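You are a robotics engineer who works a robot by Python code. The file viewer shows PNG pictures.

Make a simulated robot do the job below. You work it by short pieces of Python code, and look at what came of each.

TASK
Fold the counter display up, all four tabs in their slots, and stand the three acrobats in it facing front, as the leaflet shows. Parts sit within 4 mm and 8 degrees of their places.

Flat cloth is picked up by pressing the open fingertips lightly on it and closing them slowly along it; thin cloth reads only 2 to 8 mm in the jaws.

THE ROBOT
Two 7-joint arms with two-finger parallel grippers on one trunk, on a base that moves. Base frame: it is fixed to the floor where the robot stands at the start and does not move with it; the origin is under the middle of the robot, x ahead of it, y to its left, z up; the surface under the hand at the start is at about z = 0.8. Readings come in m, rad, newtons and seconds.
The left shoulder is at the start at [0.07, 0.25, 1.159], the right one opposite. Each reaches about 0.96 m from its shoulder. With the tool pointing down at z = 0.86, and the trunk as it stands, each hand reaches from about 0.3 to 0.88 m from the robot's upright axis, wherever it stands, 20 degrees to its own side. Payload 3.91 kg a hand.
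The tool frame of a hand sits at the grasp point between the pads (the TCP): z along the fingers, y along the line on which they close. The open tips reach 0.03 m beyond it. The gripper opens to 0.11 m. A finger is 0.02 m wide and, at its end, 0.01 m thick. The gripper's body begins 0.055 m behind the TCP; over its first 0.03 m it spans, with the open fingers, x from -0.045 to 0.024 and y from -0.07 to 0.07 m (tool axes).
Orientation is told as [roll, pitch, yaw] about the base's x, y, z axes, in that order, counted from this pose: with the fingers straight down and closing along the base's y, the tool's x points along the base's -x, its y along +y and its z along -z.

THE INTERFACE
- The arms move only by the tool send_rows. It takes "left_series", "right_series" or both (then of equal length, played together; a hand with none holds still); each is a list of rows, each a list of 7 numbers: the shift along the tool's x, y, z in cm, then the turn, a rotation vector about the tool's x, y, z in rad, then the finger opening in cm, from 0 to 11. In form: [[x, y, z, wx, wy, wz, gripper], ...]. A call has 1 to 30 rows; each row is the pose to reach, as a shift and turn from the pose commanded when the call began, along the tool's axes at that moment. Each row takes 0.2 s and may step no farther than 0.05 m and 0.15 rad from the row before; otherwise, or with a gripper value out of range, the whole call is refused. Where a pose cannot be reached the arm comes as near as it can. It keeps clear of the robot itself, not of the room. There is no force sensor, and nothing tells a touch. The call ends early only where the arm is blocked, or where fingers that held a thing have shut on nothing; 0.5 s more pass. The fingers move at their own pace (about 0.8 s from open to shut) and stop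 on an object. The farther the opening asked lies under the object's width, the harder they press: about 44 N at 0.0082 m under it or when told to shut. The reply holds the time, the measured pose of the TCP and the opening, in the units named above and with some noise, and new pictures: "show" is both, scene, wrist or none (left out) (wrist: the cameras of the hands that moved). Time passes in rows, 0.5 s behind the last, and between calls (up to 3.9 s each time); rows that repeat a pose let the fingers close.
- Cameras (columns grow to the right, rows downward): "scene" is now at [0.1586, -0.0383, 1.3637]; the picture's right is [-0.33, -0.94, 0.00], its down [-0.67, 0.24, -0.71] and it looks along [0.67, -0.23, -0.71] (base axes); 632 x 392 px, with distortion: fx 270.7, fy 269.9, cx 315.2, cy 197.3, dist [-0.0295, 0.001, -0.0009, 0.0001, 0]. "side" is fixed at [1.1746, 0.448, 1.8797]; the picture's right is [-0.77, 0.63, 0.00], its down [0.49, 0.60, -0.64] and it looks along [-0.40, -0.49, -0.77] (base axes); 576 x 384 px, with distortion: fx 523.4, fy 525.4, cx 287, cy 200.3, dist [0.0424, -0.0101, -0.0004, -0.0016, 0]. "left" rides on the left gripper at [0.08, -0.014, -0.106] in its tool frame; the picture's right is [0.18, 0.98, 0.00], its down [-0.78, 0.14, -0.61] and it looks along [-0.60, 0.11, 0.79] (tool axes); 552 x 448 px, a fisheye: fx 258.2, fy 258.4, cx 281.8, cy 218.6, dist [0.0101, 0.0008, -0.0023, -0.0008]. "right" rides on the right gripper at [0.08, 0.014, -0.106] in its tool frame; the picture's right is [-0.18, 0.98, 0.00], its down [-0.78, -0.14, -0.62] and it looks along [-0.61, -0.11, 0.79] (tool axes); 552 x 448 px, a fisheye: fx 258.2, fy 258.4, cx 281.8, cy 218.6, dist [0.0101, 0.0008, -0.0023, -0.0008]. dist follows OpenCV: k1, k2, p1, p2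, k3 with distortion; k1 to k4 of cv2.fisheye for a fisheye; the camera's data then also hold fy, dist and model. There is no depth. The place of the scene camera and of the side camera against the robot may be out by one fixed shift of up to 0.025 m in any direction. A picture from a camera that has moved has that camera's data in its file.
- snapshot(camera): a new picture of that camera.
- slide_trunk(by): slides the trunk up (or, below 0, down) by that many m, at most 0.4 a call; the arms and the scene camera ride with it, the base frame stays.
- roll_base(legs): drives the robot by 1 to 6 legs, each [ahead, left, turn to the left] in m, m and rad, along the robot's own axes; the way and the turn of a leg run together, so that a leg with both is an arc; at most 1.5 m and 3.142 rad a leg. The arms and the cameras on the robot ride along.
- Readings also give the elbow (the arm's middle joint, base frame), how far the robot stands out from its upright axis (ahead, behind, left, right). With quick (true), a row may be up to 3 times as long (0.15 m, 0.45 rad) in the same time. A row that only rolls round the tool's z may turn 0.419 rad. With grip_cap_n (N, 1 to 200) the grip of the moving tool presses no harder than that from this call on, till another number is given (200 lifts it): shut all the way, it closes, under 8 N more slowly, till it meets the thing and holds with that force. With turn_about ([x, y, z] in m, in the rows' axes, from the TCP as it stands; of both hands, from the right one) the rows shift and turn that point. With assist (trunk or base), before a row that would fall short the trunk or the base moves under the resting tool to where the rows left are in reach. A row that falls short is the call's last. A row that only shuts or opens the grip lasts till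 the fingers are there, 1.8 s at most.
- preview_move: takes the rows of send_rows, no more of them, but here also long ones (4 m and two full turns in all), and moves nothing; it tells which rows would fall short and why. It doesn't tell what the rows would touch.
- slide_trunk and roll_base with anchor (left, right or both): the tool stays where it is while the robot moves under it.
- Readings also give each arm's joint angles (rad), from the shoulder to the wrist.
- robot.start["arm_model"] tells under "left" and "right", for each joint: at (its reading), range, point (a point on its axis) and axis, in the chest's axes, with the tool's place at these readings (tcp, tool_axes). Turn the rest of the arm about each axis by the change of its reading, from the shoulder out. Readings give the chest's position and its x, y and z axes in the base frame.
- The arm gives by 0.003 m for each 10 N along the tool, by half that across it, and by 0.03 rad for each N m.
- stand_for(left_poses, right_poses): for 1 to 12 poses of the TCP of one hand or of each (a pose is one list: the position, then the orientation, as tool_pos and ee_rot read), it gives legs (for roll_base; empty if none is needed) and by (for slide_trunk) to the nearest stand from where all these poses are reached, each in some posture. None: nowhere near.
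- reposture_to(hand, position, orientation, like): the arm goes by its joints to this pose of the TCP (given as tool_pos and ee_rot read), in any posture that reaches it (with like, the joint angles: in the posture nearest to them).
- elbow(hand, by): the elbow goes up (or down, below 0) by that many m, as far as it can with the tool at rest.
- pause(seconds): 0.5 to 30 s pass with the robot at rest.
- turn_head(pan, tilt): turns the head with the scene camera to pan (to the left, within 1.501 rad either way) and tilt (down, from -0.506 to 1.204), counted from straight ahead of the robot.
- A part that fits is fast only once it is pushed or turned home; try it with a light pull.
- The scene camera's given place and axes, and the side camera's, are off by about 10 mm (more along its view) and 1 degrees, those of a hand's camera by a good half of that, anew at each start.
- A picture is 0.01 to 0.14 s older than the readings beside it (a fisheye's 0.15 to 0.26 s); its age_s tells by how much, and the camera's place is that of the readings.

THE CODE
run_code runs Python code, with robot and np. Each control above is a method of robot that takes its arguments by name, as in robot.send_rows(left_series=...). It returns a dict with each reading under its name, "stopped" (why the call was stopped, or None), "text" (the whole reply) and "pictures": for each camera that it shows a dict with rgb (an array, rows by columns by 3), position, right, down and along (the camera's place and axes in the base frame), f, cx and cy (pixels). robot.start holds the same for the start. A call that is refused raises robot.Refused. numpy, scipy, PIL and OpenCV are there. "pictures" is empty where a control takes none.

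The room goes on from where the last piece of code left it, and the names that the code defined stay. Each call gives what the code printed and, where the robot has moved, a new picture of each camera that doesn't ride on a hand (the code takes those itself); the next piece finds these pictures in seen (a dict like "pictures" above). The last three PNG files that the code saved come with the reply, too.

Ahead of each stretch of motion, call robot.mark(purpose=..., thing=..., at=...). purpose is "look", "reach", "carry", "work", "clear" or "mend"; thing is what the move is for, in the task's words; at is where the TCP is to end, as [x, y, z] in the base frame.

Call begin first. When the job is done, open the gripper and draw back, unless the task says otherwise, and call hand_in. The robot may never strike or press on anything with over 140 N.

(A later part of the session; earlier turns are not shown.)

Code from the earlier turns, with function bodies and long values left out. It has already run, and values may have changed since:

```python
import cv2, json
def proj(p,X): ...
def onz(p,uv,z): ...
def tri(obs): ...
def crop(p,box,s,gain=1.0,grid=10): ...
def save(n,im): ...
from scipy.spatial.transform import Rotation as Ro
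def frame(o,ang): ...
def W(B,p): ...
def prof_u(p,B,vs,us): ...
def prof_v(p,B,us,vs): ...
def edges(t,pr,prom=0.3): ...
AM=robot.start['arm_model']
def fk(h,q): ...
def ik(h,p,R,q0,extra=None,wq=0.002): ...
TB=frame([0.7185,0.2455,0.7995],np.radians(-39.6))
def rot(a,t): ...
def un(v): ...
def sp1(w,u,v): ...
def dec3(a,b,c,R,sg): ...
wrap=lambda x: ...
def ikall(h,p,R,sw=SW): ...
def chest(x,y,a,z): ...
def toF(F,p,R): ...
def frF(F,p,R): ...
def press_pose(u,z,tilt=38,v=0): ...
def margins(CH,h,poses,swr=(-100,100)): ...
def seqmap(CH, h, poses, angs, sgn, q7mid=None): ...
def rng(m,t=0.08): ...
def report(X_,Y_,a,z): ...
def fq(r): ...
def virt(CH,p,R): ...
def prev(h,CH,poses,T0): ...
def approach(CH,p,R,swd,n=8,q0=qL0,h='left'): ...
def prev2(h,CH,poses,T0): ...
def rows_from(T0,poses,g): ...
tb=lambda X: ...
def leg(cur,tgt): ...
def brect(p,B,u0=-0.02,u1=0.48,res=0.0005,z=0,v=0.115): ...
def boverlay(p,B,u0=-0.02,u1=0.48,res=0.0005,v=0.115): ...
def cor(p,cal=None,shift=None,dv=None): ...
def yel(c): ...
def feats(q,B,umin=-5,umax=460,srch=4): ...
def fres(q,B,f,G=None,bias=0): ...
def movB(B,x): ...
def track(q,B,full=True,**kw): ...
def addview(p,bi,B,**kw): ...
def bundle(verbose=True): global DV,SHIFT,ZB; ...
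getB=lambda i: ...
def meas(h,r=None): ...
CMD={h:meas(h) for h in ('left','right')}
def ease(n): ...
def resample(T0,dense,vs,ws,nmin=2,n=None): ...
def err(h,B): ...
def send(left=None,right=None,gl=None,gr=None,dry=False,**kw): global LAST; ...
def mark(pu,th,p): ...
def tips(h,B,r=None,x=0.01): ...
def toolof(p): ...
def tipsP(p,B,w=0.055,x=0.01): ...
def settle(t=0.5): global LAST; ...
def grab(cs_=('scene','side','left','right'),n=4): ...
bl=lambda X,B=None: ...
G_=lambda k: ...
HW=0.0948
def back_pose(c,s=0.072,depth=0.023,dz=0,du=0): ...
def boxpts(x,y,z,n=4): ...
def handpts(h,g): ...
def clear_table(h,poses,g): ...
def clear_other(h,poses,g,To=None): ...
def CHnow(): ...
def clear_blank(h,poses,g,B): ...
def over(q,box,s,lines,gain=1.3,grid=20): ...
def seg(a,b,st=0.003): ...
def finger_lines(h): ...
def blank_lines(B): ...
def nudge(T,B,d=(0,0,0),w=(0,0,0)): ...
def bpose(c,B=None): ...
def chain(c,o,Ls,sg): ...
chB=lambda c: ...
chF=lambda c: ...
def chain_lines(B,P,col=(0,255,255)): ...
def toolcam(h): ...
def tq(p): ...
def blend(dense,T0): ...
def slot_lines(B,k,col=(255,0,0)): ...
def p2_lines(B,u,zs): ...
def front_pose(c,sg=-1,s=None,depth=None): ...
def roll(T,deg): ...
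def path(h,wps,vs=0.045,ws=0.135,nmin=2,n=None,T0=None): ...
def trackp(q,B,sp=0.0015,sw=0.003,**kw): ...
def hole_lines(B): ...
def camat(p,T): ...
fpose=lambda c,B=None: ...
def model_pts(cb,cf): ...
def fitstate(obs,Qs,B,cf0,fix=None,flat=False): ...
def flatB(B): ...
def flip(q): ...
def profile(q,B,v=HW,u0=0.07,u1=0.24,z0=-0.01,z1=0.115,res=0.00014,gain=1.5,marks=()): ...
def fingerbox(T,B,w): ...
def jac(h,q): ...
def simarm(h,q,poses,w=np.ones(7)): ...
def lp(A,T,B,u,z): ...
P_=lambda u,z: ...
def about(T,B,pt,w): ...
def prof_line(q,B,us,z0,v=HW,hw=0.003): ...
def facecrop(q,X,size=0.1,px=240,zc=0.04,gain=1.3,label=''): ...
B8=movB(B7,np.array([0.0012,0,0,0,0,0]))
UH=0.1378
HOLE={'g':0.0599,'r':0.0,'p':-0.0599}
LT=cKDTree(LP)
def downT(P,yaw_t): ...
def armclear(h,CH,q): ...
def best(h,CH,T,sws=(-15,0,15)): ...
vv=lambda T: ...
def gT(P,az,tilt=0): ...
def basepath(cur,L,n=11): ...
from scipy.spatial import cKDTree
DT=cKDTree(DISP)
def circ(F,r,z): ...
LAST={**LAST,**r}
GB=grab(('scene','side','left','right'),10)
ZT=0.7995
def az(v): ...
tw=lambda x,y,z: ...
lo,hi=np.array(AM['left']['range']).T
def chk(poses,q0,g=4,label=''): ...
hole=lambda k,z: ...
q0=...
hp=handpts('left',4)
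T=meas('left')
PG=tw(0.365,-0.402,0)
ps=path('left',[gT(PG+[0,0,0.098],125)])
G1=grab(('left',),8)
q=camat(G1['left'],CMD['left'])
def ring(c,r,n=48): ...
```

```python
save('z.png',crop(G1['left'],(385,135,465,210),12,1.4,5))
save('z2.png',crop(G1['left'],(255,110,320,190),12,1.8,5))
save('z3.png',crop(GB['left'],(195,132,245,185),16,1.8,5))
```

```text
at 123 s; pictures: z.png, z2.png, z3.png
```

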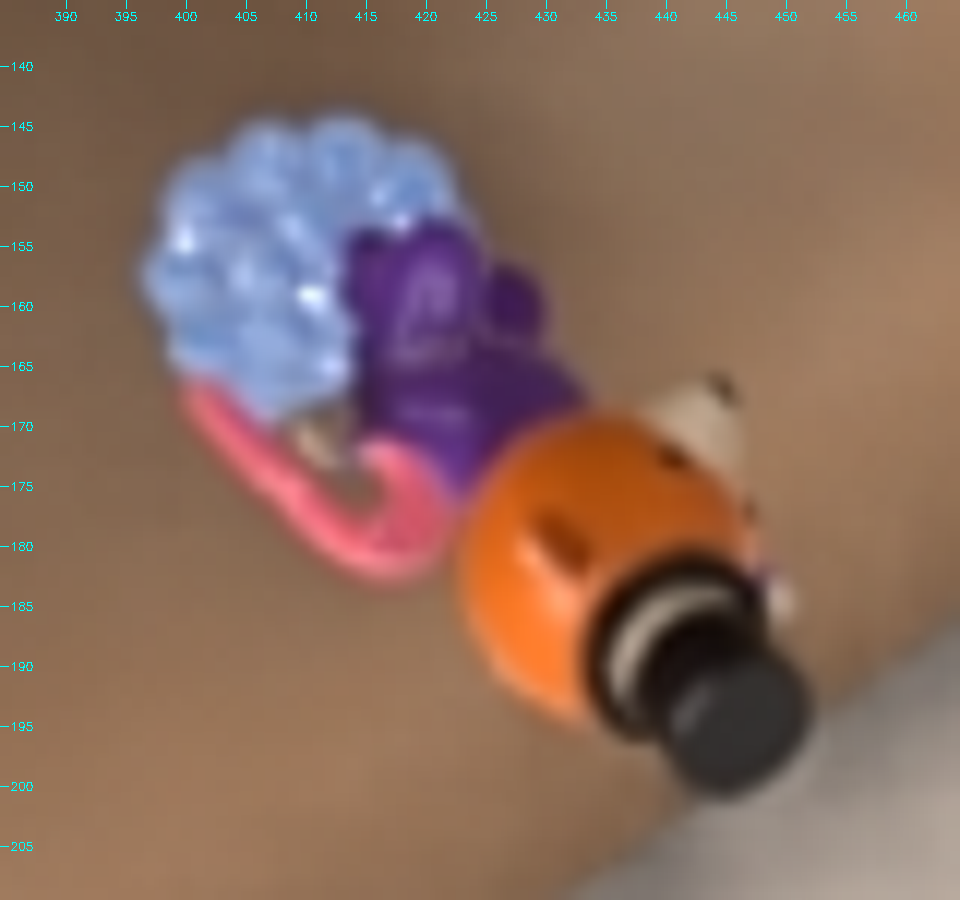

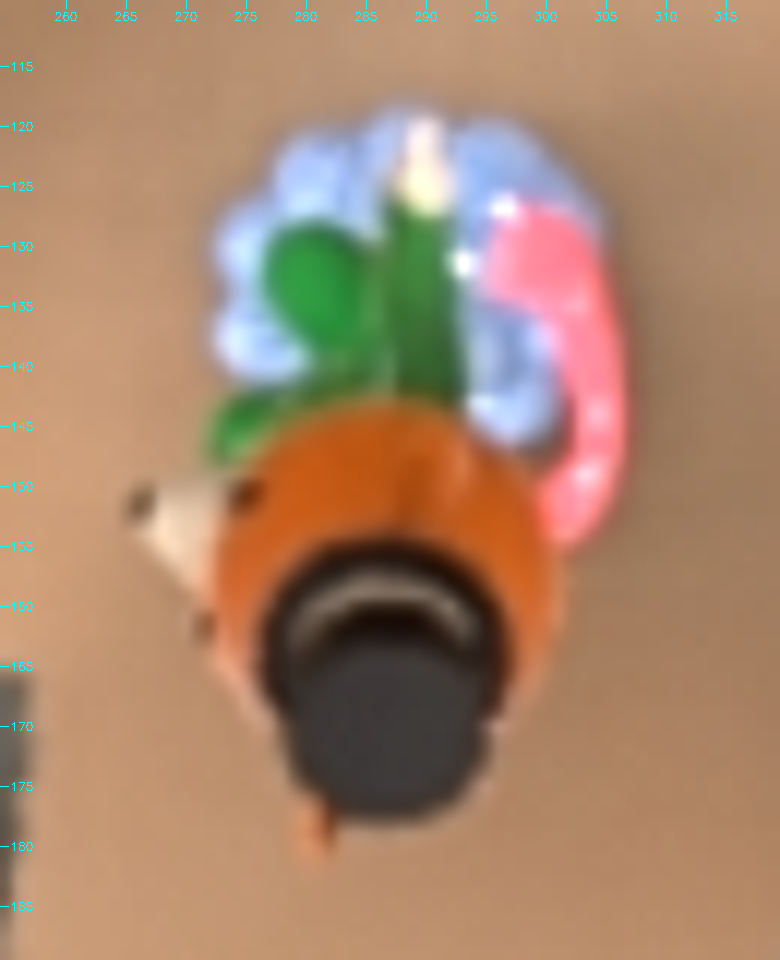

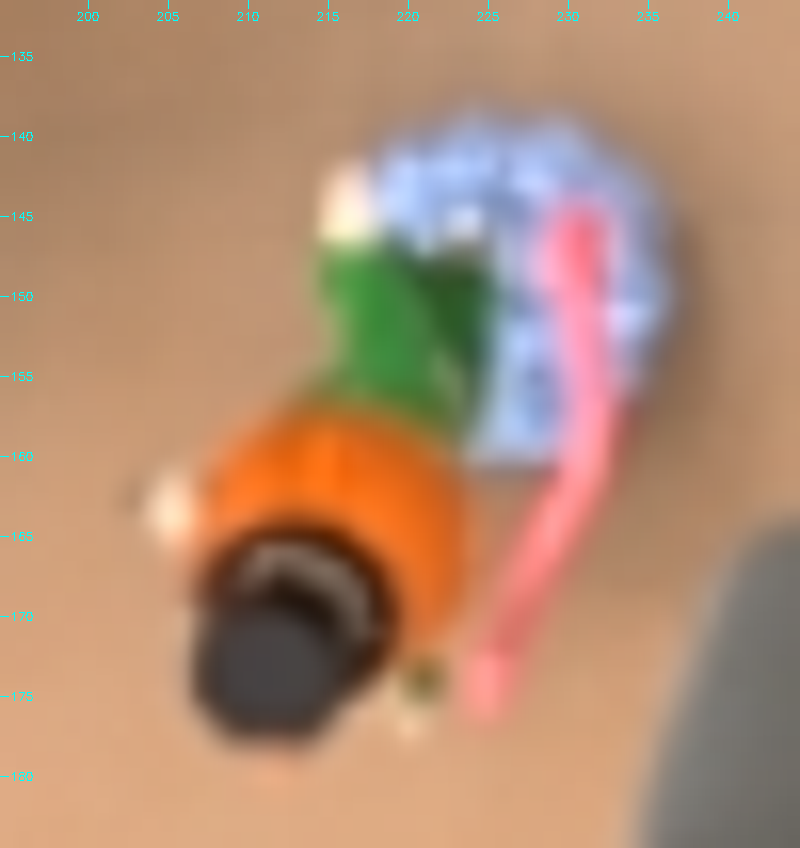

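```python
from scipy.optimize import least_squares
VW={'B':cor(GB['left']),'1':camat(G1['left'],CMD['left'])}
OBS={('B','g'):dict(hat=(211.3,173.3),nose=(202.9,162.8),rh=(216.1,144.3),lh=(220.2,176.6),base=(226.4,149.3),head=(215.1,165.5),lear=(212,179.8)),
     ('B','p'):dict(rh=(340,178.7),lh=(305.7,169.8),base=(316.8,161.0)),
     ('1','g'):dict(hat=(286.9,170.6),nose=(266.3,151.6),reye=(274.9,150.7),leye=(271.6,161.6),lear=(281,181),rh=(289.8,123.4),base=(288.6,134.3),head=(286.8,157.3),brim=(286.7,164.2)),
     ('1','p'):dict(hat=(446.2,195.2),nose=(444.8,166.8),leye=(440.8,172.6),reye=(446.9,176.9),rh=(449.6,184.3),base=(410.5,156.7),head=(435.4,181.7),lh=(411,171.5),brim=(440.7,188.5))}
M0=np.array([2.7,78,19,55,12,4,59,2.7,15,66,7.9,-26,46,-5,20,42,57,68.]); MS=np.array([0.7,3,3,5,3,2,5,2,2,5,1.0,2,6,4,4,8,5,5.])
def kpm(m): return {k:np.array(v)/1000 for k,v in dict(hat=(m[0],0,m[1]),nose=(m[2],0,m[3]),leye=(m[4],m[5],m[6]),reye=(m[4],-m[5],m[6]),lear=(m[7],m[8],m[9]),rear=(m[7],-m[8],m[9]),rh=m[10:13],lh=m[13:16],head=(m[0],0,m[16]),brim=(m[0],0,m[17]),base=(0,0,2.5)).items()}
def figT(x): return frame(tw(x[0]/1000,x[1]/1000,0.0),np.radians(x[2]-39.6))
def bundle(OBS,P0,ref):
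    ks=list(P0); vs=[v for v in VW if v!=ref and any(o[0]==v for o in OBS)]
    def un_(x): return x[:18],{k:x[18+3*i:21+3*i] for i,k in enumerate(ks)},{v:x[18+3*len(ks)+3*i:21+3*len(ks)+3*i] for i,v in enumerate(vs)}
    def f(x,show=False):
        m,P,D=un_(x); K=kpm(m); o=[(m-M0)/MS]+[d/0.8 for d in D.values()]
        for (v,k),ob in OBS.items():
            for n,uv in ob.items():
                e=proj(VW[v],W(figT(P[k]),K[n])+D.get(v,np.zeros(3))/1000)-uv; o.append(e/(0.7 if n in('base','lh','lear','rear') else 0.35))
                if show and np.abs(e).max()>0.6: print('  ',v,k,n,e.round(1))
        return np.concatenate(o)
    s=least_squares(f,np.r_[M0,np.concatenate([P0[k] for k in ks]),np.zeros(3*len(vs))]); f(s.x,True)
    sd=np.sqrt(np.diag(np.linalg.inv(s.jac.T@s.jac))); m,P,D=un_(s.x)
    print({k:(v*1000).round(1).tolist() for k,v in kpm(m).items()}); print('sd',sd[:18].round(1)); print(P,un_(sd)[1],D); return m,P
MM,PP=bundle(OBS,{'g':[366,-401,207],'p':[468,-320,108]},'1')
K=kpm(MM); print('hat in tool',toF(CMD['left'],W(figT(PP['g']),K['hat']),np.eye(3))[0]*1000, tb(W(figT(PP['g']),K['hat'])))
print([ (tb(X),e) for X,e in [tri([(VW['B'],(186.5,129.5)),(VW['1'],(230.7,102.3))])]])
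```

```text
B p lh [-0.6  0.9]
   1 p base [-0.1  0.7]
{'hat': [2.6, 0.0, 78.1], 'nose': [18.7, 0.0, 55.3], 'leye': [13.0, 4.6, 60.3], 'reye': [13.0, -4.6, 60.3], 'lear': [2.7, 15.5, 66.4], 'rear': [2.7, -15.5, 66.4], 'rh': [7.1, -24.5, 48.8], 'lh': [-3.4, 20.4, 45.0], 'head': [2.6, 0.0, 56.7], 'brim': [2.6, 0.0, 68.0], 'base': [0.0, 0.0, 2.5]}
sd [0.3 0.6 0.4 0.7 0.4 0.2 0.7 0.6 1.3 2.3 0.4 0.2 0.7 0.7 0.6 1.1 0.7 0.7]
{'g': array([ 366.9712, -401.056 ,  210.4372]), 'p': array([ 469.9372, -321.4548,  111.6903])} {'g': array([0.3417, 0.2992, 0.7425]), 'p': array([0.5571, 0.3439, 0.8959])} {'B': array([-0.2574,  0.5447,  0.2881])}
hat in tool [-0.1514 -0.4248 49.9007] [ 0.3647 -0.4024  0.0781]
[(array([ 0.3059, -0.4137,  0.0098]), [array([0.2, 0.4]), array([-0.3, -0.6])])]
at 123 s; pictures: none, as the robot has not moved
```

```python
Hg=W(figT(PP['g']),K['hat']); Tg=gT([Hg[0],Hg[1],ZT+0.070],125)
mark('reach','green acrobat',Tg[0])
ps=path('left',[Tg],n=4)+[Tg,Tg]
send(left=ps,gl=[3.6,3.0,2.4,2.4,2.4,0],grip_cap_n=15)
G2=grab(('left',),8)
q=camat(G2['left'],CMD['left'])
def figlines(F):
    return [(ring(W(F,K['hat']),0.0058),(255,0,0)),(ring(W(F,K['base']),0.0155),(255,0,0)),(W(F,np.array([K[n] for n in K])),(0,255,255))]
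save('z.png',over(q,np.array([240,110,335,210]),9,figlines(figT(PP['g'])),gain=1.6,grid=10))
```

```text
left 6 rows; err [-0.  -0.2  0.6] [-0.0018 -0.0009 -0.0019] open 0.0115 q [0.693, 0.592, -1.077, 1.534, 0.876, -1.468, 0.211] elbow [ 0.21 -0.07  0.34]
t 125.2 stopped None chest z 1.3981 {"left joints allow a turn about the tool's z of": [3.316, -3.665]}
left defl [1.3576 1.2748 0.3865 0.0006 0.0025 0.0043]
at 125 s; pictures: scene, side, z.png
```

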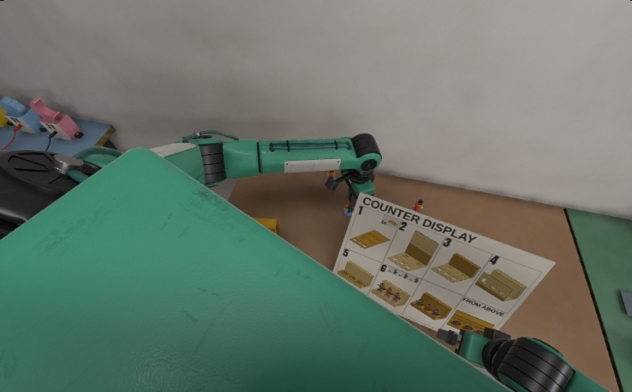

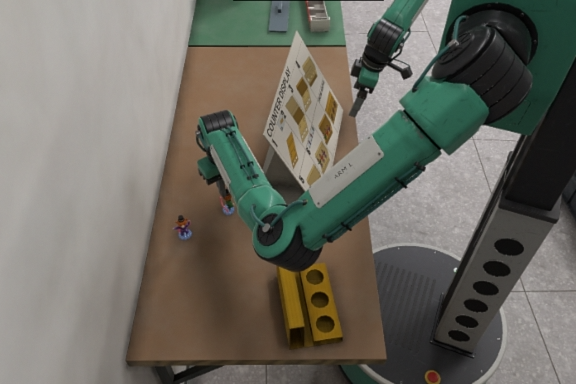

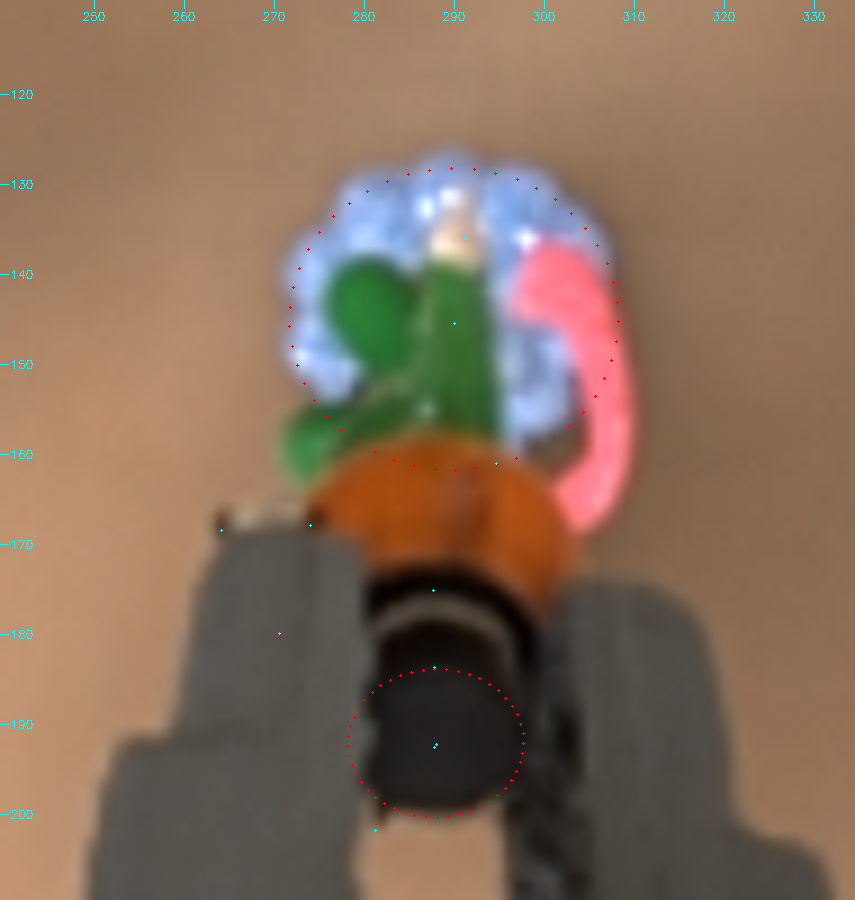

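```python
DISP2=W(B8,np.vstack([boxpts((0.107,0.169),(-0.096,0.096),(0,0.024),14),boxpts((0.1925,0.226),(-0.096,0.096),(0,0.102),20)])); DT=cKDTree(DISP2)
FIGP=np.vstack([ring([0,0,0],0.017,12),ring([0,0,0.025],0.02,12),ring([0,0,0.047],0.028,12),ring([0,0,0.065],0.018,12)])
def inhand(F): return toF(CMD['left'],*F)
def toolfor(F,I): R=F[1]@I[1].T; return (F[0]-R@I[0],R)
def holeF(k,z,B=None):
    B=B or B8; return frF(B,np.array([UH,HOLE[k],z]),frame([0,0,0],np.pi)[1])
def fF(x,y,z,face): return frame(tw(x,y,z),np.radians(face-39.6))
def chkfig(ps,I,others=()):
    X=[W(frF(T,*I),FIGP) for T in ps]
    print('fig-display',[int(DT.query(x)[0].min()*1000) for x in X]); print('fig-leaflet',[int(LT.query(x)[0].min()*1000) for x in X])
    print('hand-leaflet',[int(LT.query(W(T,handpts('left',1.2)))[0].min()*1000) for T in ps])
    for F in others:
        OT=cKDTree(W(F,np.vstack([FIGP,[[0,0,0.078]]]))); print('other',min(OT.query(x)[0].min() for x in X),min(OT.query(W(T,handpts('left',1.2)))[0].min() for T in ps))
Ig=inhand(figT(PP['g']))
wps=[fF(0.367,-0.395,0.025,210.4),fF(0.35,-0.33,0.05,207),fF(0.27,-0.285,0.055,202),fF(0.175,-0.27,0.058,197),fF(0.13,-0.20,0.056,192),fF(0.122,-0.11,0.05,189),holeF('g',0.034)]
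ps=path('left',[toolfor(F,Ig) for F in wps],vs=0.04)
chk(ps,LAST['left_joint angles'],1.2); chkfig(ps,Ig,[figT(PP['p'])])
print(simarm('left',LAST['left_joint angles'],ps).round(2)[::2])
send(left=ps,dry=True)
```

```text
18 rows margin 0.14 leaflet 0.028 display 0.041 wall 0.116 arm-leaflet 0.104 elbow Xmax 0.21 wrist Xmax 0.37 q [ 0.16  1.59 -1.23  2.28  0.7  -0.83  0.09] elb [0.08 0.19 0.59]
fig-display [205, 200, 183, 160, 131, 98, 67, 46, 38, 35, 31, 30, 29, 27, 24, 19, 14, 10]
fig-leaflet [75, 75, 77, 81, 91, 92, 94, 104, 92, 97, 126, 160, 193, 224, 250, 271, 285, 294]
hand-leaflet [29, 27, 28, 37, 42, 49, 58, 63, 69, 93, 126, 160, 192, 221, 246, 265, 278, 286]
other 0.07290492547071292 0.09444489489861453
[[ 0.7   0.59 -1.07  1.54  0.89 -1.49  0.21]
 [ 0.7   0.67 -1.05  1.64  0.92 -1.52  0.2 ]
 [ 0.65  0.81 -1.03  1.78  0.96 -1.51  0.16]
 [ 0.56  0.94 -1.04  1.98  0.94 -1.48  0.2 ]
 [ 0.47  1.   -1.09  2.17  0.85 -1.47  0.29]
 [ 0.36  1.13 -1.14  2.33  0.76 -1.4   0.3 ]
 [ 0.26  1.34 -1.16  2.37  0.72 -1.2   0.23]
 [ 0.2   1.5  -1.19  2.35  0.7  -0.99  0.16]
 [ 0.16  1.58 -1.22  2.3   0.7  -0.86  0.1 ]]
every row is in reach
at 125 s; pictures: scene, side
```

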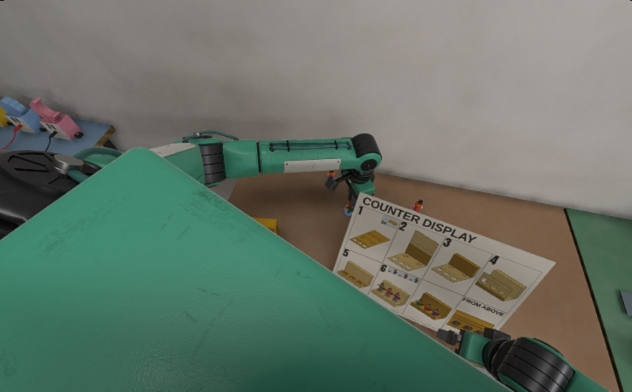

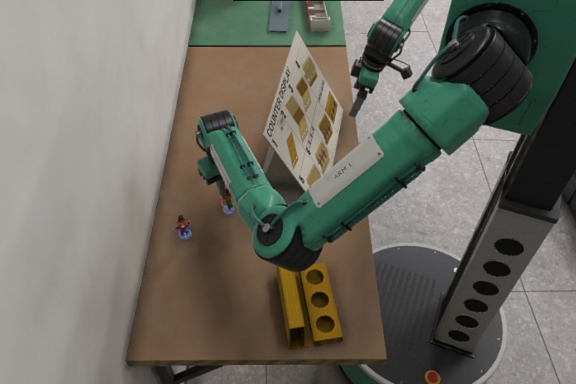

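```python
mark('carry','green acrobat',toolfor(holeF('g',0),Ig)[0])
ps=path('left',[toolfor(F,Ig) for F in wps],vs=0.035)
send(left=ps)
settle()
G3=grab(('left','side'),8)
q=camat(G3['left'],CMD['left'])
def displines(B):
    o=[]
    for k in 'grp': o.append((W(B,ring([UH,HOLE[k],0.0235],0.0203,36)),(255,0,0)))
    for u,z in ((0.107,0.0235),(0.1685,0.0235),(0.1925,0.1),(0.225,0.1),(0.1925,0)): o.append((W(B,seg([u,-0.095,z],[u,0.095,z])),(0,0,255)))
    for v in (-0.095,0.095): o+=[(W(B,seg([0.107,v,0.0235],[0.1685,v,0.0235])),(0,0,255)),(W(B,seg([0.1925,v,0.1],[0.225,v,0.1])),(0,0,255))]
    return o
save('l.png',over(q,np.array([170,20,480,300]),4,displines(B8),gain=1.2,grid=20))
save('z.png',over(q,np.array([230,90,345,210]),8,figlines(frF(CMD['left'],*Ig)),gain=1.5,grid=10))
```

```text
left 21 rows; err [-1.3 -0.9 -1.2] [-0.0013  0.0039 -0.0008] open 0.0115 q [0.141, 1.59, -1.227, 2.286, 0.691, -0.819, 0.094] elbow [0.08 0.19 0.59]
t 130.6 stopped None chest z 1.3972 {"left joints allow a turn about the tool's z of": [2.967, -2.793]}
 settled left [-1.3 -0.8 -1.1] [-0.0013  0.0039 -0.0008] 0.0115
 settled right [0.2 0.5 0.2] [0. 0. 0.] 0.11
left defl [0.5545 1.0259 1.109  0.0026 0.0033 0.0048]
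at 131 s; pictures: scene, side, l.png, z.png
```

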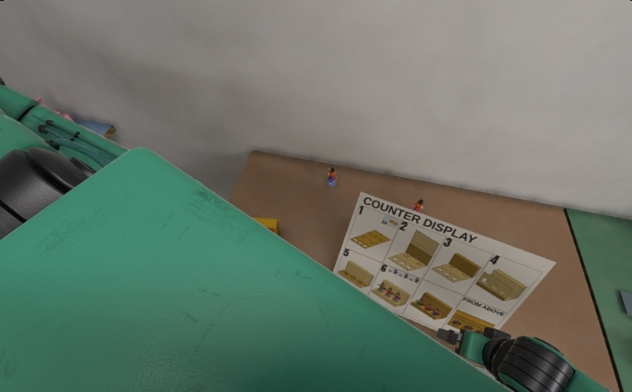

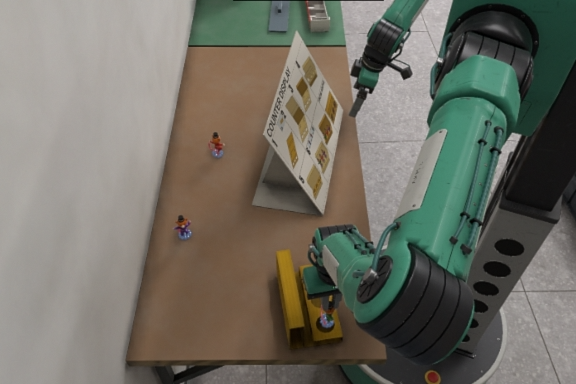

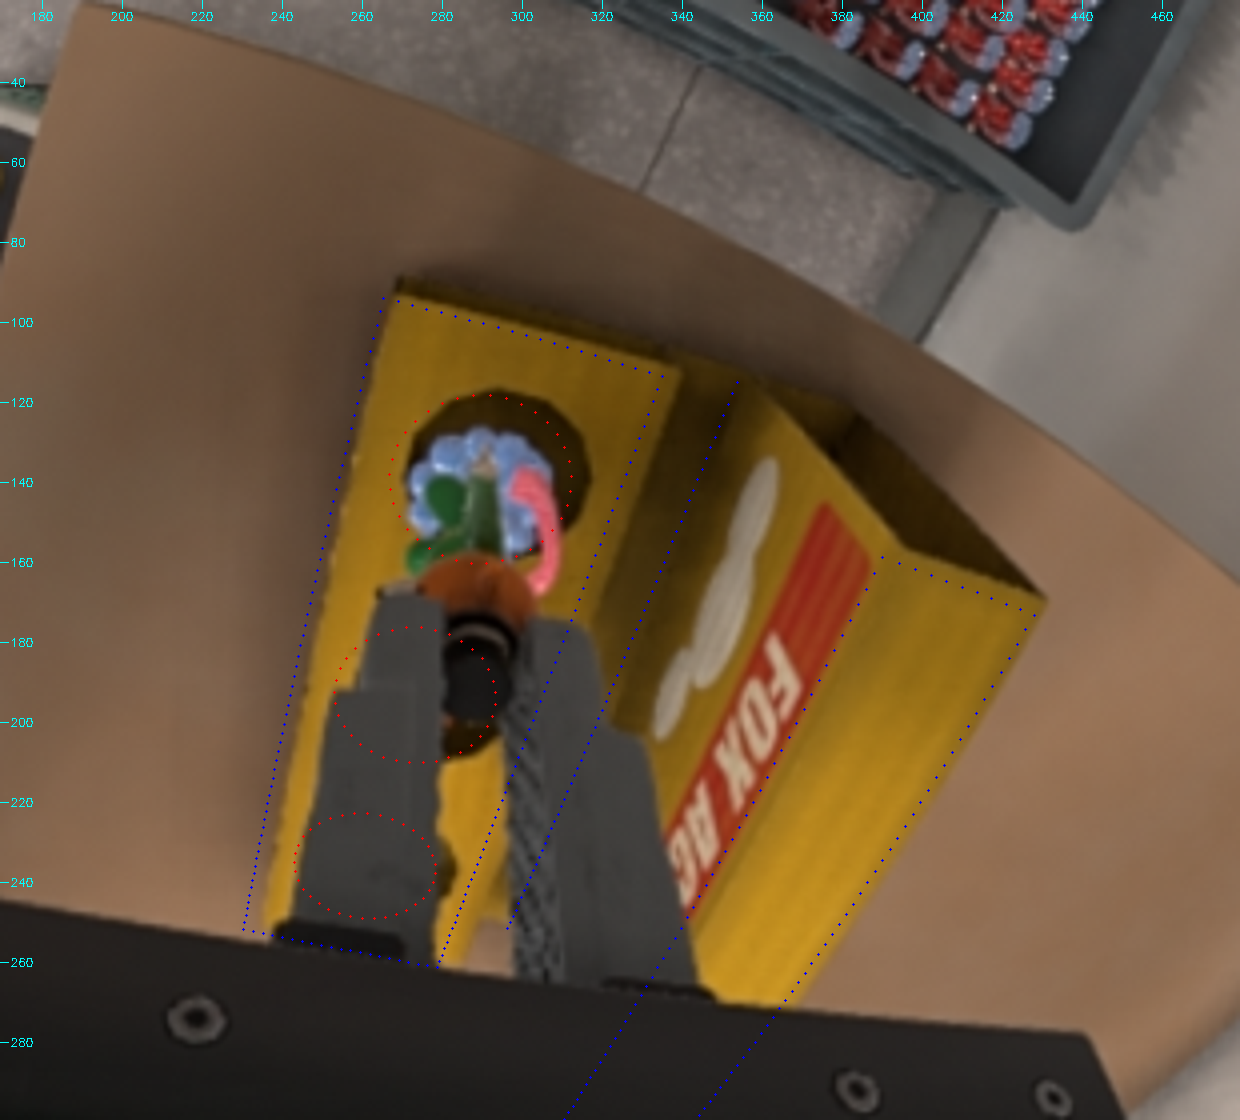

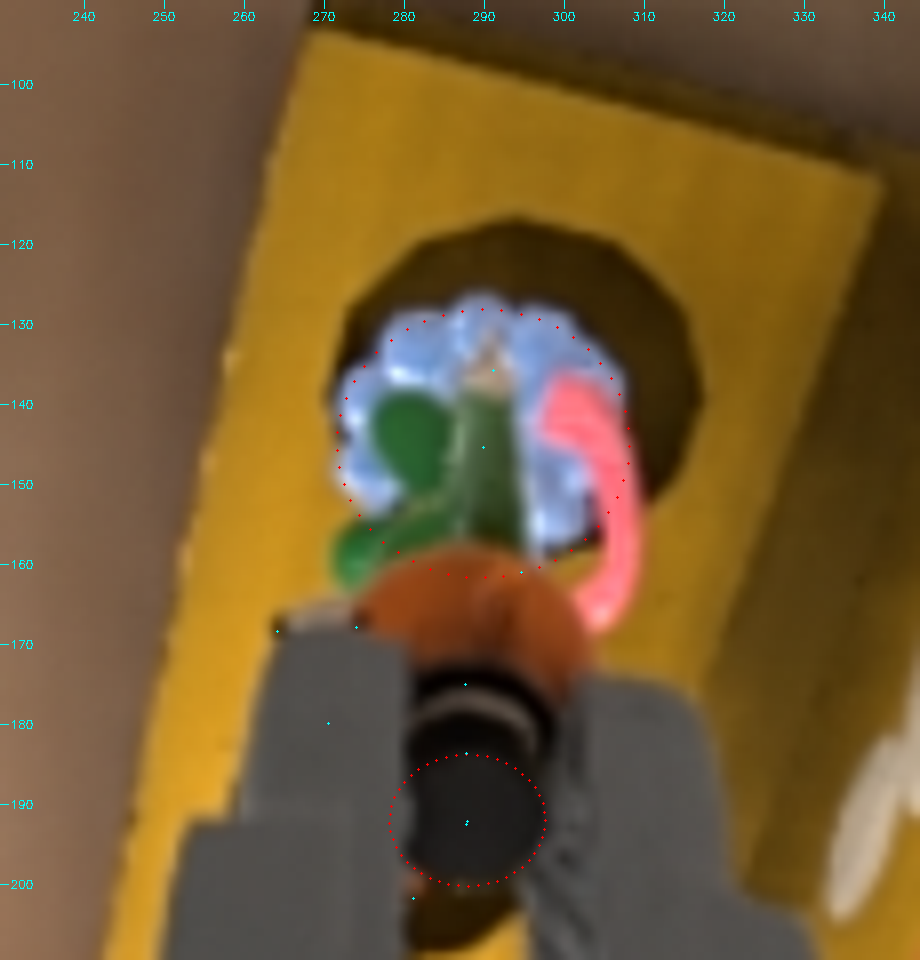

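```python
q=camat(G3['left'],CMD['left']); zd=B8[0][2]+0.0235
hv=[(270,139),(273,128),(282,119.7),(294,116.3),(306.7,119.4),(315,128),(317.6,139.5),(313.5,149.5)]
def circfit(P):
    A=np.c_[2*P[:,:2],np.ones(len(P))]; s=np.linalg.lstsq(A,(P[:,:2]**2).sum(1),rcond=None)[0]; return s[:2],np.sqrt(s[2]+s[0]**2+s[1]**2)
for dz in (-0.002,0,0.002):
    P=bl(onz(q,hv,zd+dz),B8); print(dz,'hole',circfit(P))
    print(' deck corners',bl(onz(q,[(267.7,92.6),(339.8,111.7)],zd+dz),B8)[:,:2].round(1).tolist(),'front edge',bl(onz(q,[(242.3,209),(235.7,253)],zd+dz),B8)[:,:2].round(1).tolist(),'back edge',bl(onz(q,[(317,176),(284.5,261)],zd+dz),B8)[:,:2].round(1).tolist())
    print(' holes',bl(onz(q,[(283,208.5),(283.7,235.5)],zd+dz),B8)[:,:2].round(1).tolist(),'wall top',bl(onz(q,[(395.5,156),(431.2,168.8),(368.5,271)],B8[0][2]+0.1+dz),B8)[:,:2].round(1).tolist(),'floor',bl(onz(q,[(269,88.3),(292,249)],B8[0][2]+dz),B8)[:,:2].round(1).tolist())
print(tb(onz(q,[(191,20.5)],ZT)))
```

```text
-0.002 hole (array([141.3567,  61.3902]), np.float64(21.237683138424078))
 deck corners [[108.4, 96.4], [172.3, 97.7]] front edge [[110.7, -28.3], [113.7, -97.4]] back edge [[173.9, 30.6], [175.7, -94.4]]
 holes [[152.4, -16.1], [163.2, -52.8]] wall top [[196.3, 97.5], [227.0, 98.4], [230.0, -7.9]] floor [[108.3, 96.2], [185.9, -93.7]]
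0 hole (array([141.0849,  62.0932]), np.float64(21.045167480844686))
 deck corners [[108.5, 96.7], [171.8, 98.0]] front edge [[110.7, -26.8], [113.7, -95.2]] back edge [[173.4, 31.6], [175.2, -92.3]]
 holes [[152.0, -14.7], [162.8, -51.1]] wall top [[195.1, 98.0], [225.4, 98.9], [228.4, -5.9]] floor [[108.3, 96.5], [185.3, -91.7]]
0.002 hole (array([140.813 ,  62.7962]), np.float64(20.85265182326549))
 deck corners [[108.5, 97.1], [171.2, 98.4]] front edge [[110.7, -25.3], [113.7, -93.1]] back edge [[172.8, 32.6], [174.6, -90.2]]
 holes [[151.6, -13.3], [162.3, -49.3]] wall top [[193.9, 98.6], [223.8, 99.5], [226.7, -3.8]] floor [[108.3, 96.9], [184.6, -89.8]]
[[0.0003 0.0035 0.    ]]
at 131 s; pictures: none, as the robot has not moved
```

```python
def refit(B,k,uv,dyaw,dz=0):
    R=frame([0,0,0],np.radians(dyaw))[1]@B[1]; c=W(B,[uv[0]/1000,uv[1]/1000,dz]); return (c-R@np.array([UH,HOLE[k],0]),R)
B9=refit(B8,'g',(141.1,62.0),1.2)
ps=path('left',[toolfor(holeF('g',0.030,B9),Ig)],n=2)
ps+=path('left',[toolfor(holeF('g',-0.0002,B9),Ig)],n=6,T0=ps[-1])
print([bl(frF(T,*Ig)[0],B9).round(1).tolist() for T in ps])
mark('carry','green acrobat',ps[-1][0])
send(left=ps)
G4=grab(('left',),8)
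q=camat(G4['left'],CMD['left'])
save('l.png',over(q,np.array([170,20,480,300]),4,displines(B9),gain=1.2,grid=20))
save('z.png',over(q,np.array([230,90,345,210]),8,figlines(frF(CMD['left'],*Ig))+displines(B9),gain=1.8,grid=10))
```

```text
[[136.1, 58.9, 32.0], [137.8, 59.9, 30.0], [137.8, 59.9, 27.1], [137.8, 59.9, 21.6], [137.8, 59.9, 14.9], [137.8, 59.9, 8.2], [137.8, 59.9, 2.7], [137.8, 59.9, -0.2]]
left 8 rows; err [-0.2 -0.6  0.2] [-0.001  -0.0001 -0.0018] open 0.0115 q [0.124, 1.522, -1.236, 2.203, 0.66, -0.803, 0.108] elbow [0.07 0.19 0.56]
t 132.9 stopped None chest z 1.3973 {"left joints allow a turn about the tool's z of": [3.142, -2.793]}
left defl [ 1.8488 -0.0802  1.7474  0.0016  0.0025  0.0027]
at 133 s; pictures: scene, side, l.png, z.png
```

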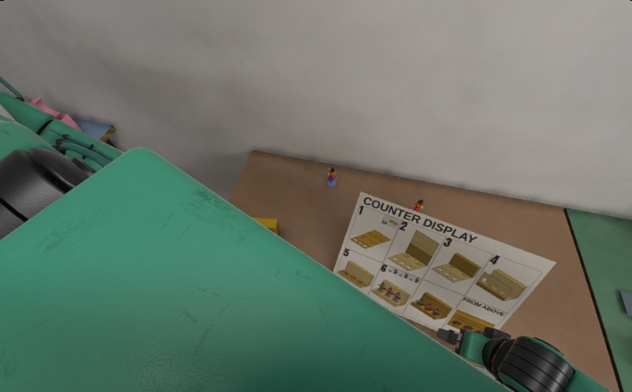

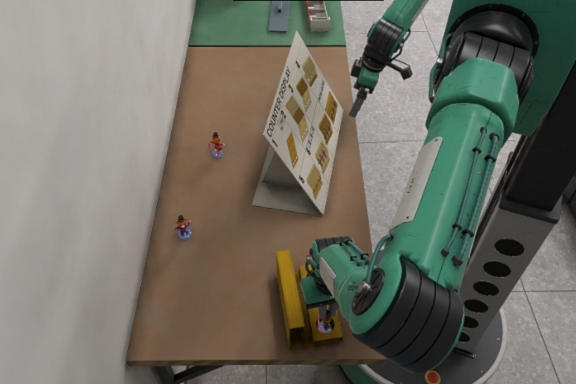

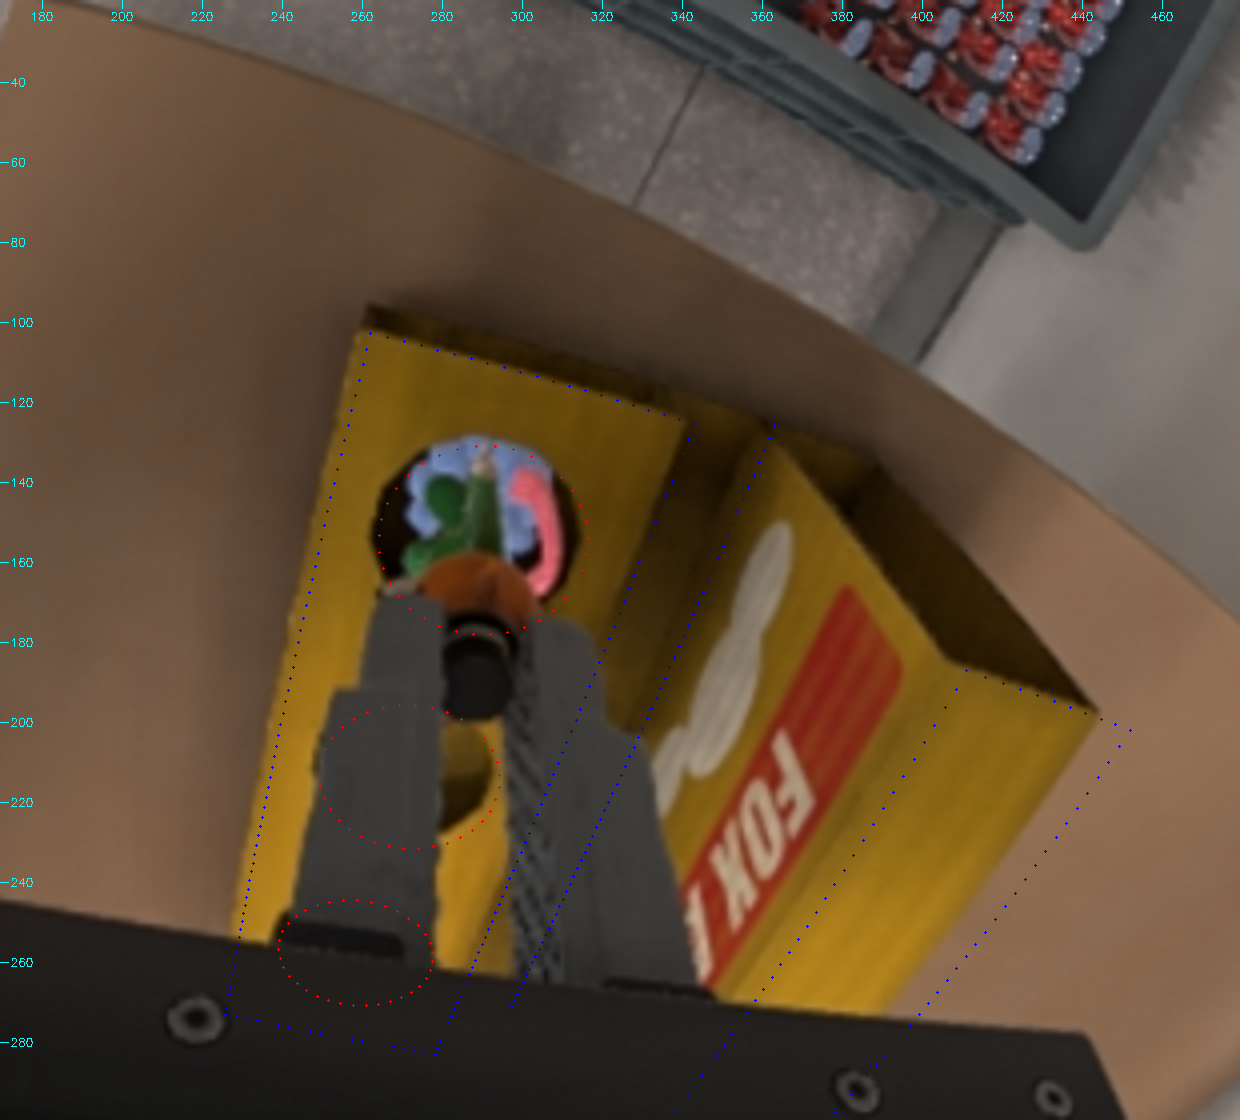

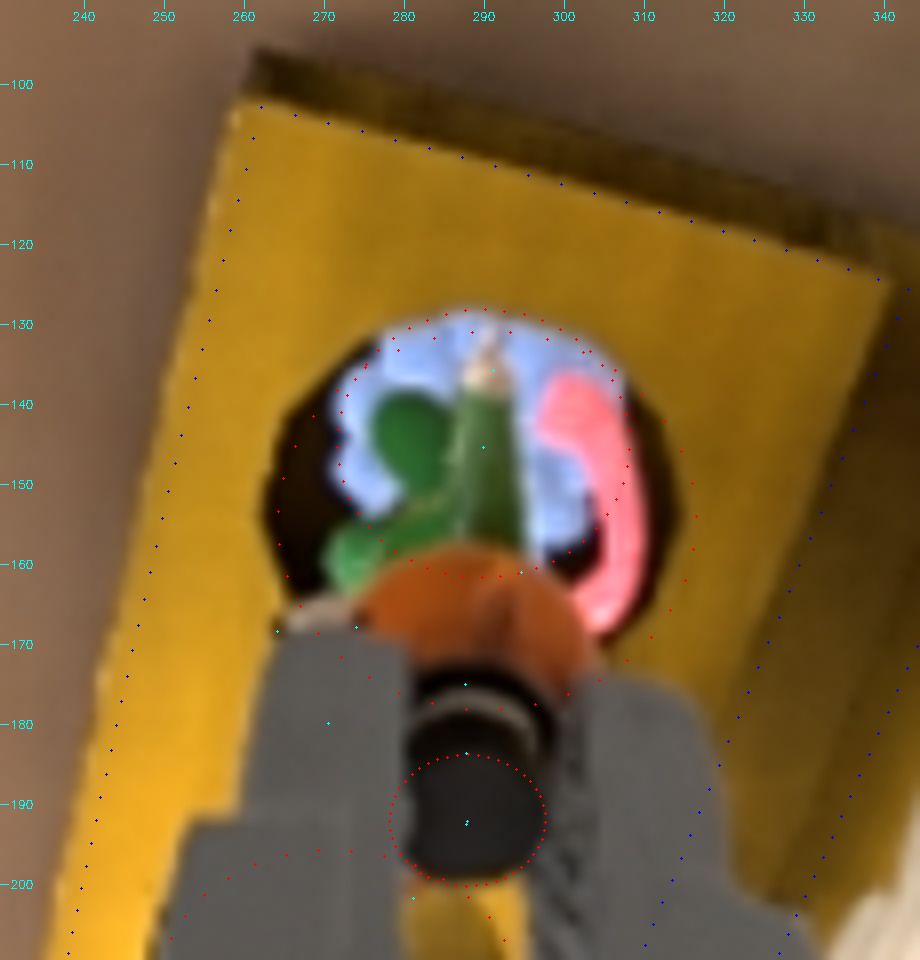

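```python
q=camat(G4['left'],CMD['left']); zd=B9[0][2]+0.0235
hv=[(262.1,153),(265,141.3),(275.5,132),(288.5,128.0),(302.5,131.8),(312,141.3),(314.8,153.5),(310.3,165)]
for dz in (-0.004,-0.002,0):
    P=bl(onz(q,hv,zd+dz),B9); print(dz,'hole',circfit(P))
    print(' deck corners',bl(onz(q,[(259.3,101.2),(341.3,124.4)],zd+dz),B9)[:,:2].round(1).tolist(),'front edge',bl(onz(q,[(235,209),(227.3,253)],zd+dz),B9)[:,:2].round(1).tolist())
    print(' wall top',bl(onz(q,[(406.5,184),(444.7,197.7),(390.5,273)],B9[0][2]+0.1+dz),B9)[:,:2].round(1).tolist(),'floor',bl(onz(q,[(261.3,95.2),(388.5,135.5)],B9[0][2]+dz),B9)[:,:2].round(1).tolist())
def shift(a,b,box):
    A=np.asarray(a['rgb'],np.float32); B_=np.asarray(b['rgb'],np.float32)
    f=lambda I:cv2.GaussianBlur(np.log(I.mean(2)+8),(0,0),0.7)
    A,B_=f(A),f(B_); M=np.array([[1,0,box[0]],[0,1,box[1]]],np.float32)
    c,M=cv2.findTransformECC(A[box[1]:box[3],box[0]:box[2]].copy(),B_,M,cv2.MOTION_TRANSLATION,(3,100,1e-6),None,1); return (M[:,2]-box[:2]).round(2),round(c,3)
for box in ((275,135,305,153),(283,170,296,183)):
    print(shift(G2['left'],G3['left'],box),shift(G3['left'],G4['left'],box))
save('z.png',np.hstack([crop(g['left'],(260,120,320,205),8,1.6,10) for g in (G2,G3,G4)]))
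```

```text
-0.004 hole (array([136.2999,  59.9213]), np.float64(20.732368488694473))
 deck corners [[104.5, 94.8], [168.0, 94.6]] front edge [[104.2, -5.7], [104.6, -65.6]]
 wall top [[191.6, 94.2], [221.6, 94.3], [221.7, 26.4]] floor [[104.1, 94.7], [220.2, 94.0]]
-0.002 hole (array([136.0352,  60.7601]), np.float64(20.512318554169113))
 deck corners [[104.6, 95.3], [167.4, 95.1]] front edge [[104.3, -4.1], [104.7, -63.4]]
 wall top [[190.2, 95.0], [219.7, 95.1], [219.8, 28.4]] floor [[104.1, 95.1], [219.2, 94.4]]
0 hole (array([135.7706,  61.5989]), np.float64(20.292268619643174))
 deck corners [[104.7, 95.7], [166.8, 95.5]] front edge [[104.3, -2.6], [104.7, -61.2]]
 wall top [[188.7, 95.8], [217.7, 95.9], [217.8, 30.4]] floor [[104.2, 95.5], [218.2, 94.9]]
(array([0.06, 0.16]), 0.975) (array([ 0.06, -0.17]), 0.995)
(array([ 0.23, -0.04]), 0.977) (array([-0.03, -0.03]), 0.999)
at 133 s; pictures: z.png
```

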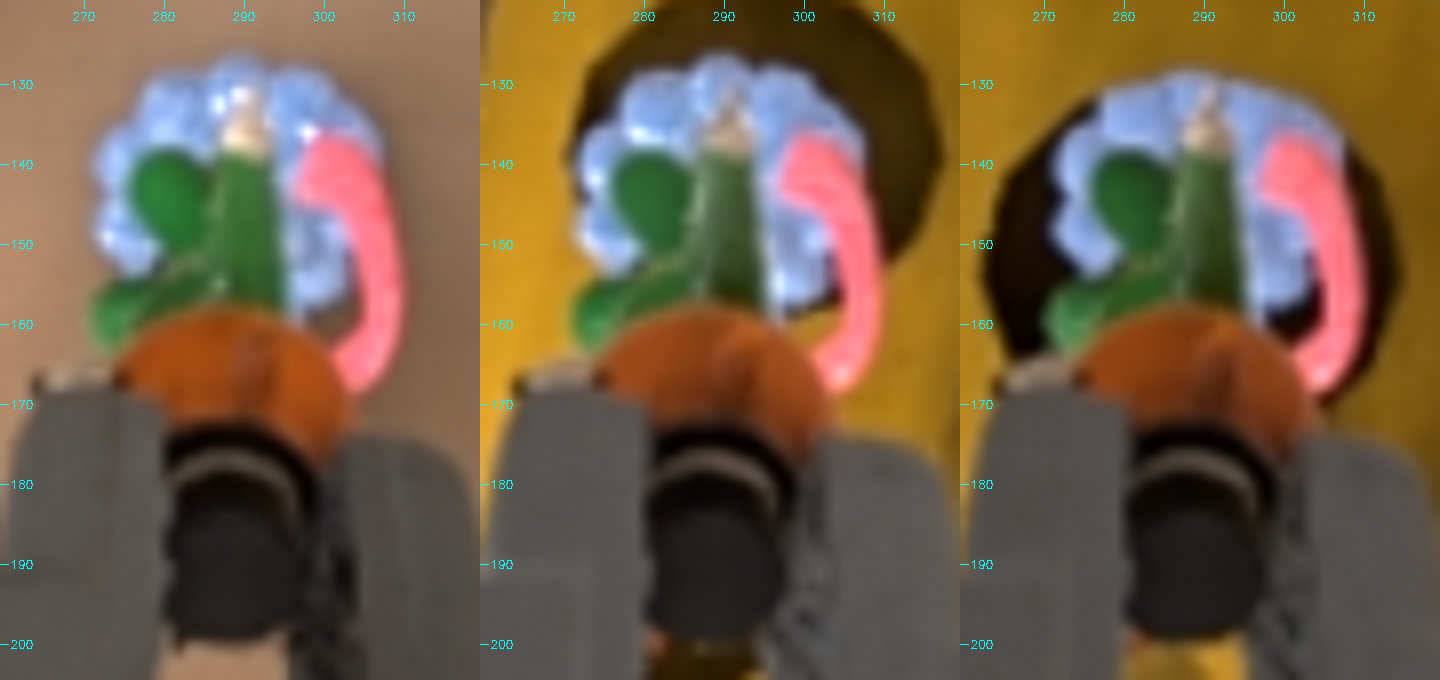

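```python
settle()
G5=grab(('left',),8)
for box in ((250,90,280,115),(395,170,455,210),(275,135,305,153)): print(shift(G4['left'],G5['left'],box))
print(HW)
```

```text
settled left [-0.3 -0.8  0.2] [ 0.0011 -0.0009 -0.0018] 0.0115
 settled right [0.  0.4 0. ] [0. 0. 0.] 0.11
left defl [ 1.8074 -0.0691  1.7258  0.0025  0.0023  0.0026]
(array([-0.4 ,  0.21]), 0.996)
(array([2.29, 1.48]), 0.998)
(array([ 0.02, -0.03]), 0.999)
0.0948
at 133 s; pictures: scene, side
```

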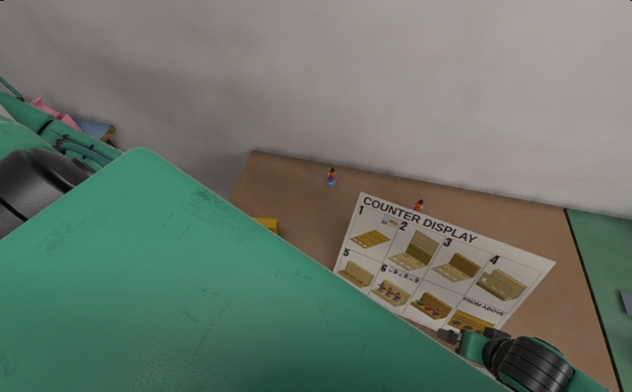

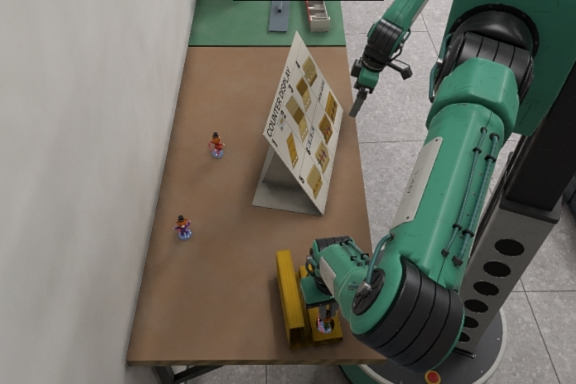

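```python
from scipy.ndimage import map_coordinates
def gon(k,r,n=3):
    a=np.radians(np.arange(13)*30+15.); V=np.c_[UH+r*np.cos(a),HOLE[k]+r*np.sin(a),np.full(13,0.0235)]
    return [(V[i],V[i+1],n) for i in range(12)]
def dedges(d):
    r,uf,ub,w0,w1,zt=d; E=[]
    for k in 'grp': E+=[(*e,'h'+k) for e in gon(k,r)]
    z=0.0235; A=np.array
    E+=[(A([uf,-HW,z]),A([uf,HW,z]),40,'df'),(A([ub,-HW,z]),A([ub,HW,z]),40,'db'),(A([uf,HW,z]),A([ub,HW,z]),14,'dl'),(A([uf,-HW,z]),A([ub,-HW,z]),14,'dr'),
        (A([w1,-HW,zt]),A([w1,HW,zt]),40,'wb'),(A([w0,-HW,zt]),A([w0,HW,zt]),40,'wf'),(A([w0,HW,zt]),A([w1,HW,zt]),8,'wl'),(A([w0,-HW,zt]),A([w1,-HW,zt]),8,'wr')]
    P=[];D=[];N=[]
    for a,b,n,nm in E:
        for t in (np.arange(n)+1)/(n+1): P.append(a+t*(b-a)); D.append(un(b-a)); N.append(nm)
    return np.array(P),np.array(D),np.array(N)
DIM=np.array([0.0208,0.1058,0.169,0.1925,0.2225,0.1])
def moved(B,x): 
    c=W(B,[UH,0,0]); R=frame([0,0,0],np.radians(x[3]))[1]; return (c+R@(B[0]-c)+B[1]@x[:3]/1000,R@B[1])
def dfit(q,B,use,dim=DIM,zs=1.5,ds=(0.3,0.5,0.5,1,1,1),show=None,sc=4,x0=(0,0,0,0)):
    I=np.asarray(q['rgb'],float); Y=np.log(I[...,0]+I[...,1]-1.2*I[...,2]+25)
    bad=((I[...,2]>0.8*I[...,0])|(I[...,1]>0.95*I[...,0])|((I[...,1]<0.55*I[...,0])&(I[...,0]>60))); bad=cv2.dilate(bad.astype(np.uint8),np.ones((5,5)))>0
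    x=np.r_[x0,np.zeros(6)].astype(float)
    for rad in (5,3,2):
        P,D,N=dedges(dim+x[4:]/1000); Bx=moved(B,x); uv=proj(q,W(Bx,P)); t=proj(q,W(Bx,P+D*1e-4))-uv; t/=np.linalg.norm(t,axis=1,keepdims=True); n=np.c_[-t[:,1],t[:,0]]
        s=np.arange(-rad,rad+.01,.1); S=uv[:,None]+s[None,:,None]*n[:,None]
        g=lambda S_:map_coordinates(Y,[S_[...,1],S_[...,0]],order=3,mode='nearest')
        gr=np.abs(g(S+0.8*n[:,None])-g(S-0.8*n[:,None])); j=gr.argmax(1); e=S[np.arange(len(j)),j]
        ok=np.isin(N,use)&(j>1)&(j<len(s)-2)&(gr.max(1)>0.12)&(map_coordinates(bad.astype(float),[e[:,1],e[:,0]],order=0,cval=1)<.5)&(map_coordinates(bad.astype(float),[uv[:,1],uv[:,0]],order=0,cval=1)<.5)
        f=lambda x:np.r_[((proj(q,W(moved(B,x),dedges(dim+x[4:]/1000)[0]))-e)*n).sum(1)[ok]/0.5,x[2]/zs,x[4:]/np.array(ds)]
        sol=least_squares(f,x,loss='cauchy'); x=sol.x
    print('shift u v z yaw',x[:4].round(2),'dims',(dim*1000+x[4:]).round(1),'n',{m:int((ok&(N==m)).sum()) for m in use},'rms',(np.median(np.abs(sol.fun[:-7]))*0.5*1.48).round(2))
    Bx=moved(B,x)
    if show is not None:
        box=np.array(show); im=over(q,box,sc,[(W(Bx,dedges(dim+x[4:]/1000)[0]),(0,0,255))],gain=1.4)
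        for a in (e[ok]-box[:2]+.5)*sc-.5: cv2.circle(im,(int(round(a[0])),int(round(a[1]))),2,(255,0,0),1)
        save('fit.png',im)
    return Bx,dim+x[4:]/1000
def rel(F,B,k): 
    p,R=toF(holeF(k,0,B),*F); return 'fwd,left,up',(p*1000).round(1),'rot',np.degrees(Ro.from_matrix(R).as_rotvec()).round(1)
use=['hg','hr','df','db','dl','wb','wl']
T3=toolfor(holeF('g',0.034,B8),Ig)
Bx,d3=dfit(camat(G3['left'],T3),B9,use)
Bx,d5=dfit(camat(G5['left'],CMD['left']),B9,use,show=(200,70,470,290)); print(rel(frF(CMD['left'],*Ig),Bx,'g'))
```

```text
code101:19: RuntimeWarning: invalid value encountered in log
  I=np.asarray(q['rgb'],float); Y=np.log(I[...,0]+I[...,1]-1.2*I[...,2]+25)
numpy/_core/fromnumeric.py:3860: RuntimeWarning: Mean of empty slice.
  return _methods._mean(a, axis=axis, dtype=dtype,
numpy/_core/_methods.py:144: RuntimeWarning: invalid value encountered in scalar divide
  ret = ret.dtype.type(ret / rcount)
shift u v z yaw [0. 0. 0. 0.] dims [ 20.8 105.8 169.  192.5 222.5 100. ] n {'hg': 0, 'hr': 0, 'df': 0, 'db': 0, 'dl': 0, 'wb': 0, 'wl': 0} rms nan
shift u v z yaw [0. 0. 0. 0.] dims [ 20.8 105.8 169.  192.5 222.5 100. ] n {'hg': 0, 'hr': 0, 'df': 0, 'db': 0, 'dl': 0, 'wb': 0, 'wl': 0} rms nan
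('fwd,left,up', array([-0. , -0. , -0.2]), 'rot', array([ 0.,  0., -0.]))
at 133 s; pictures: fit.png
```

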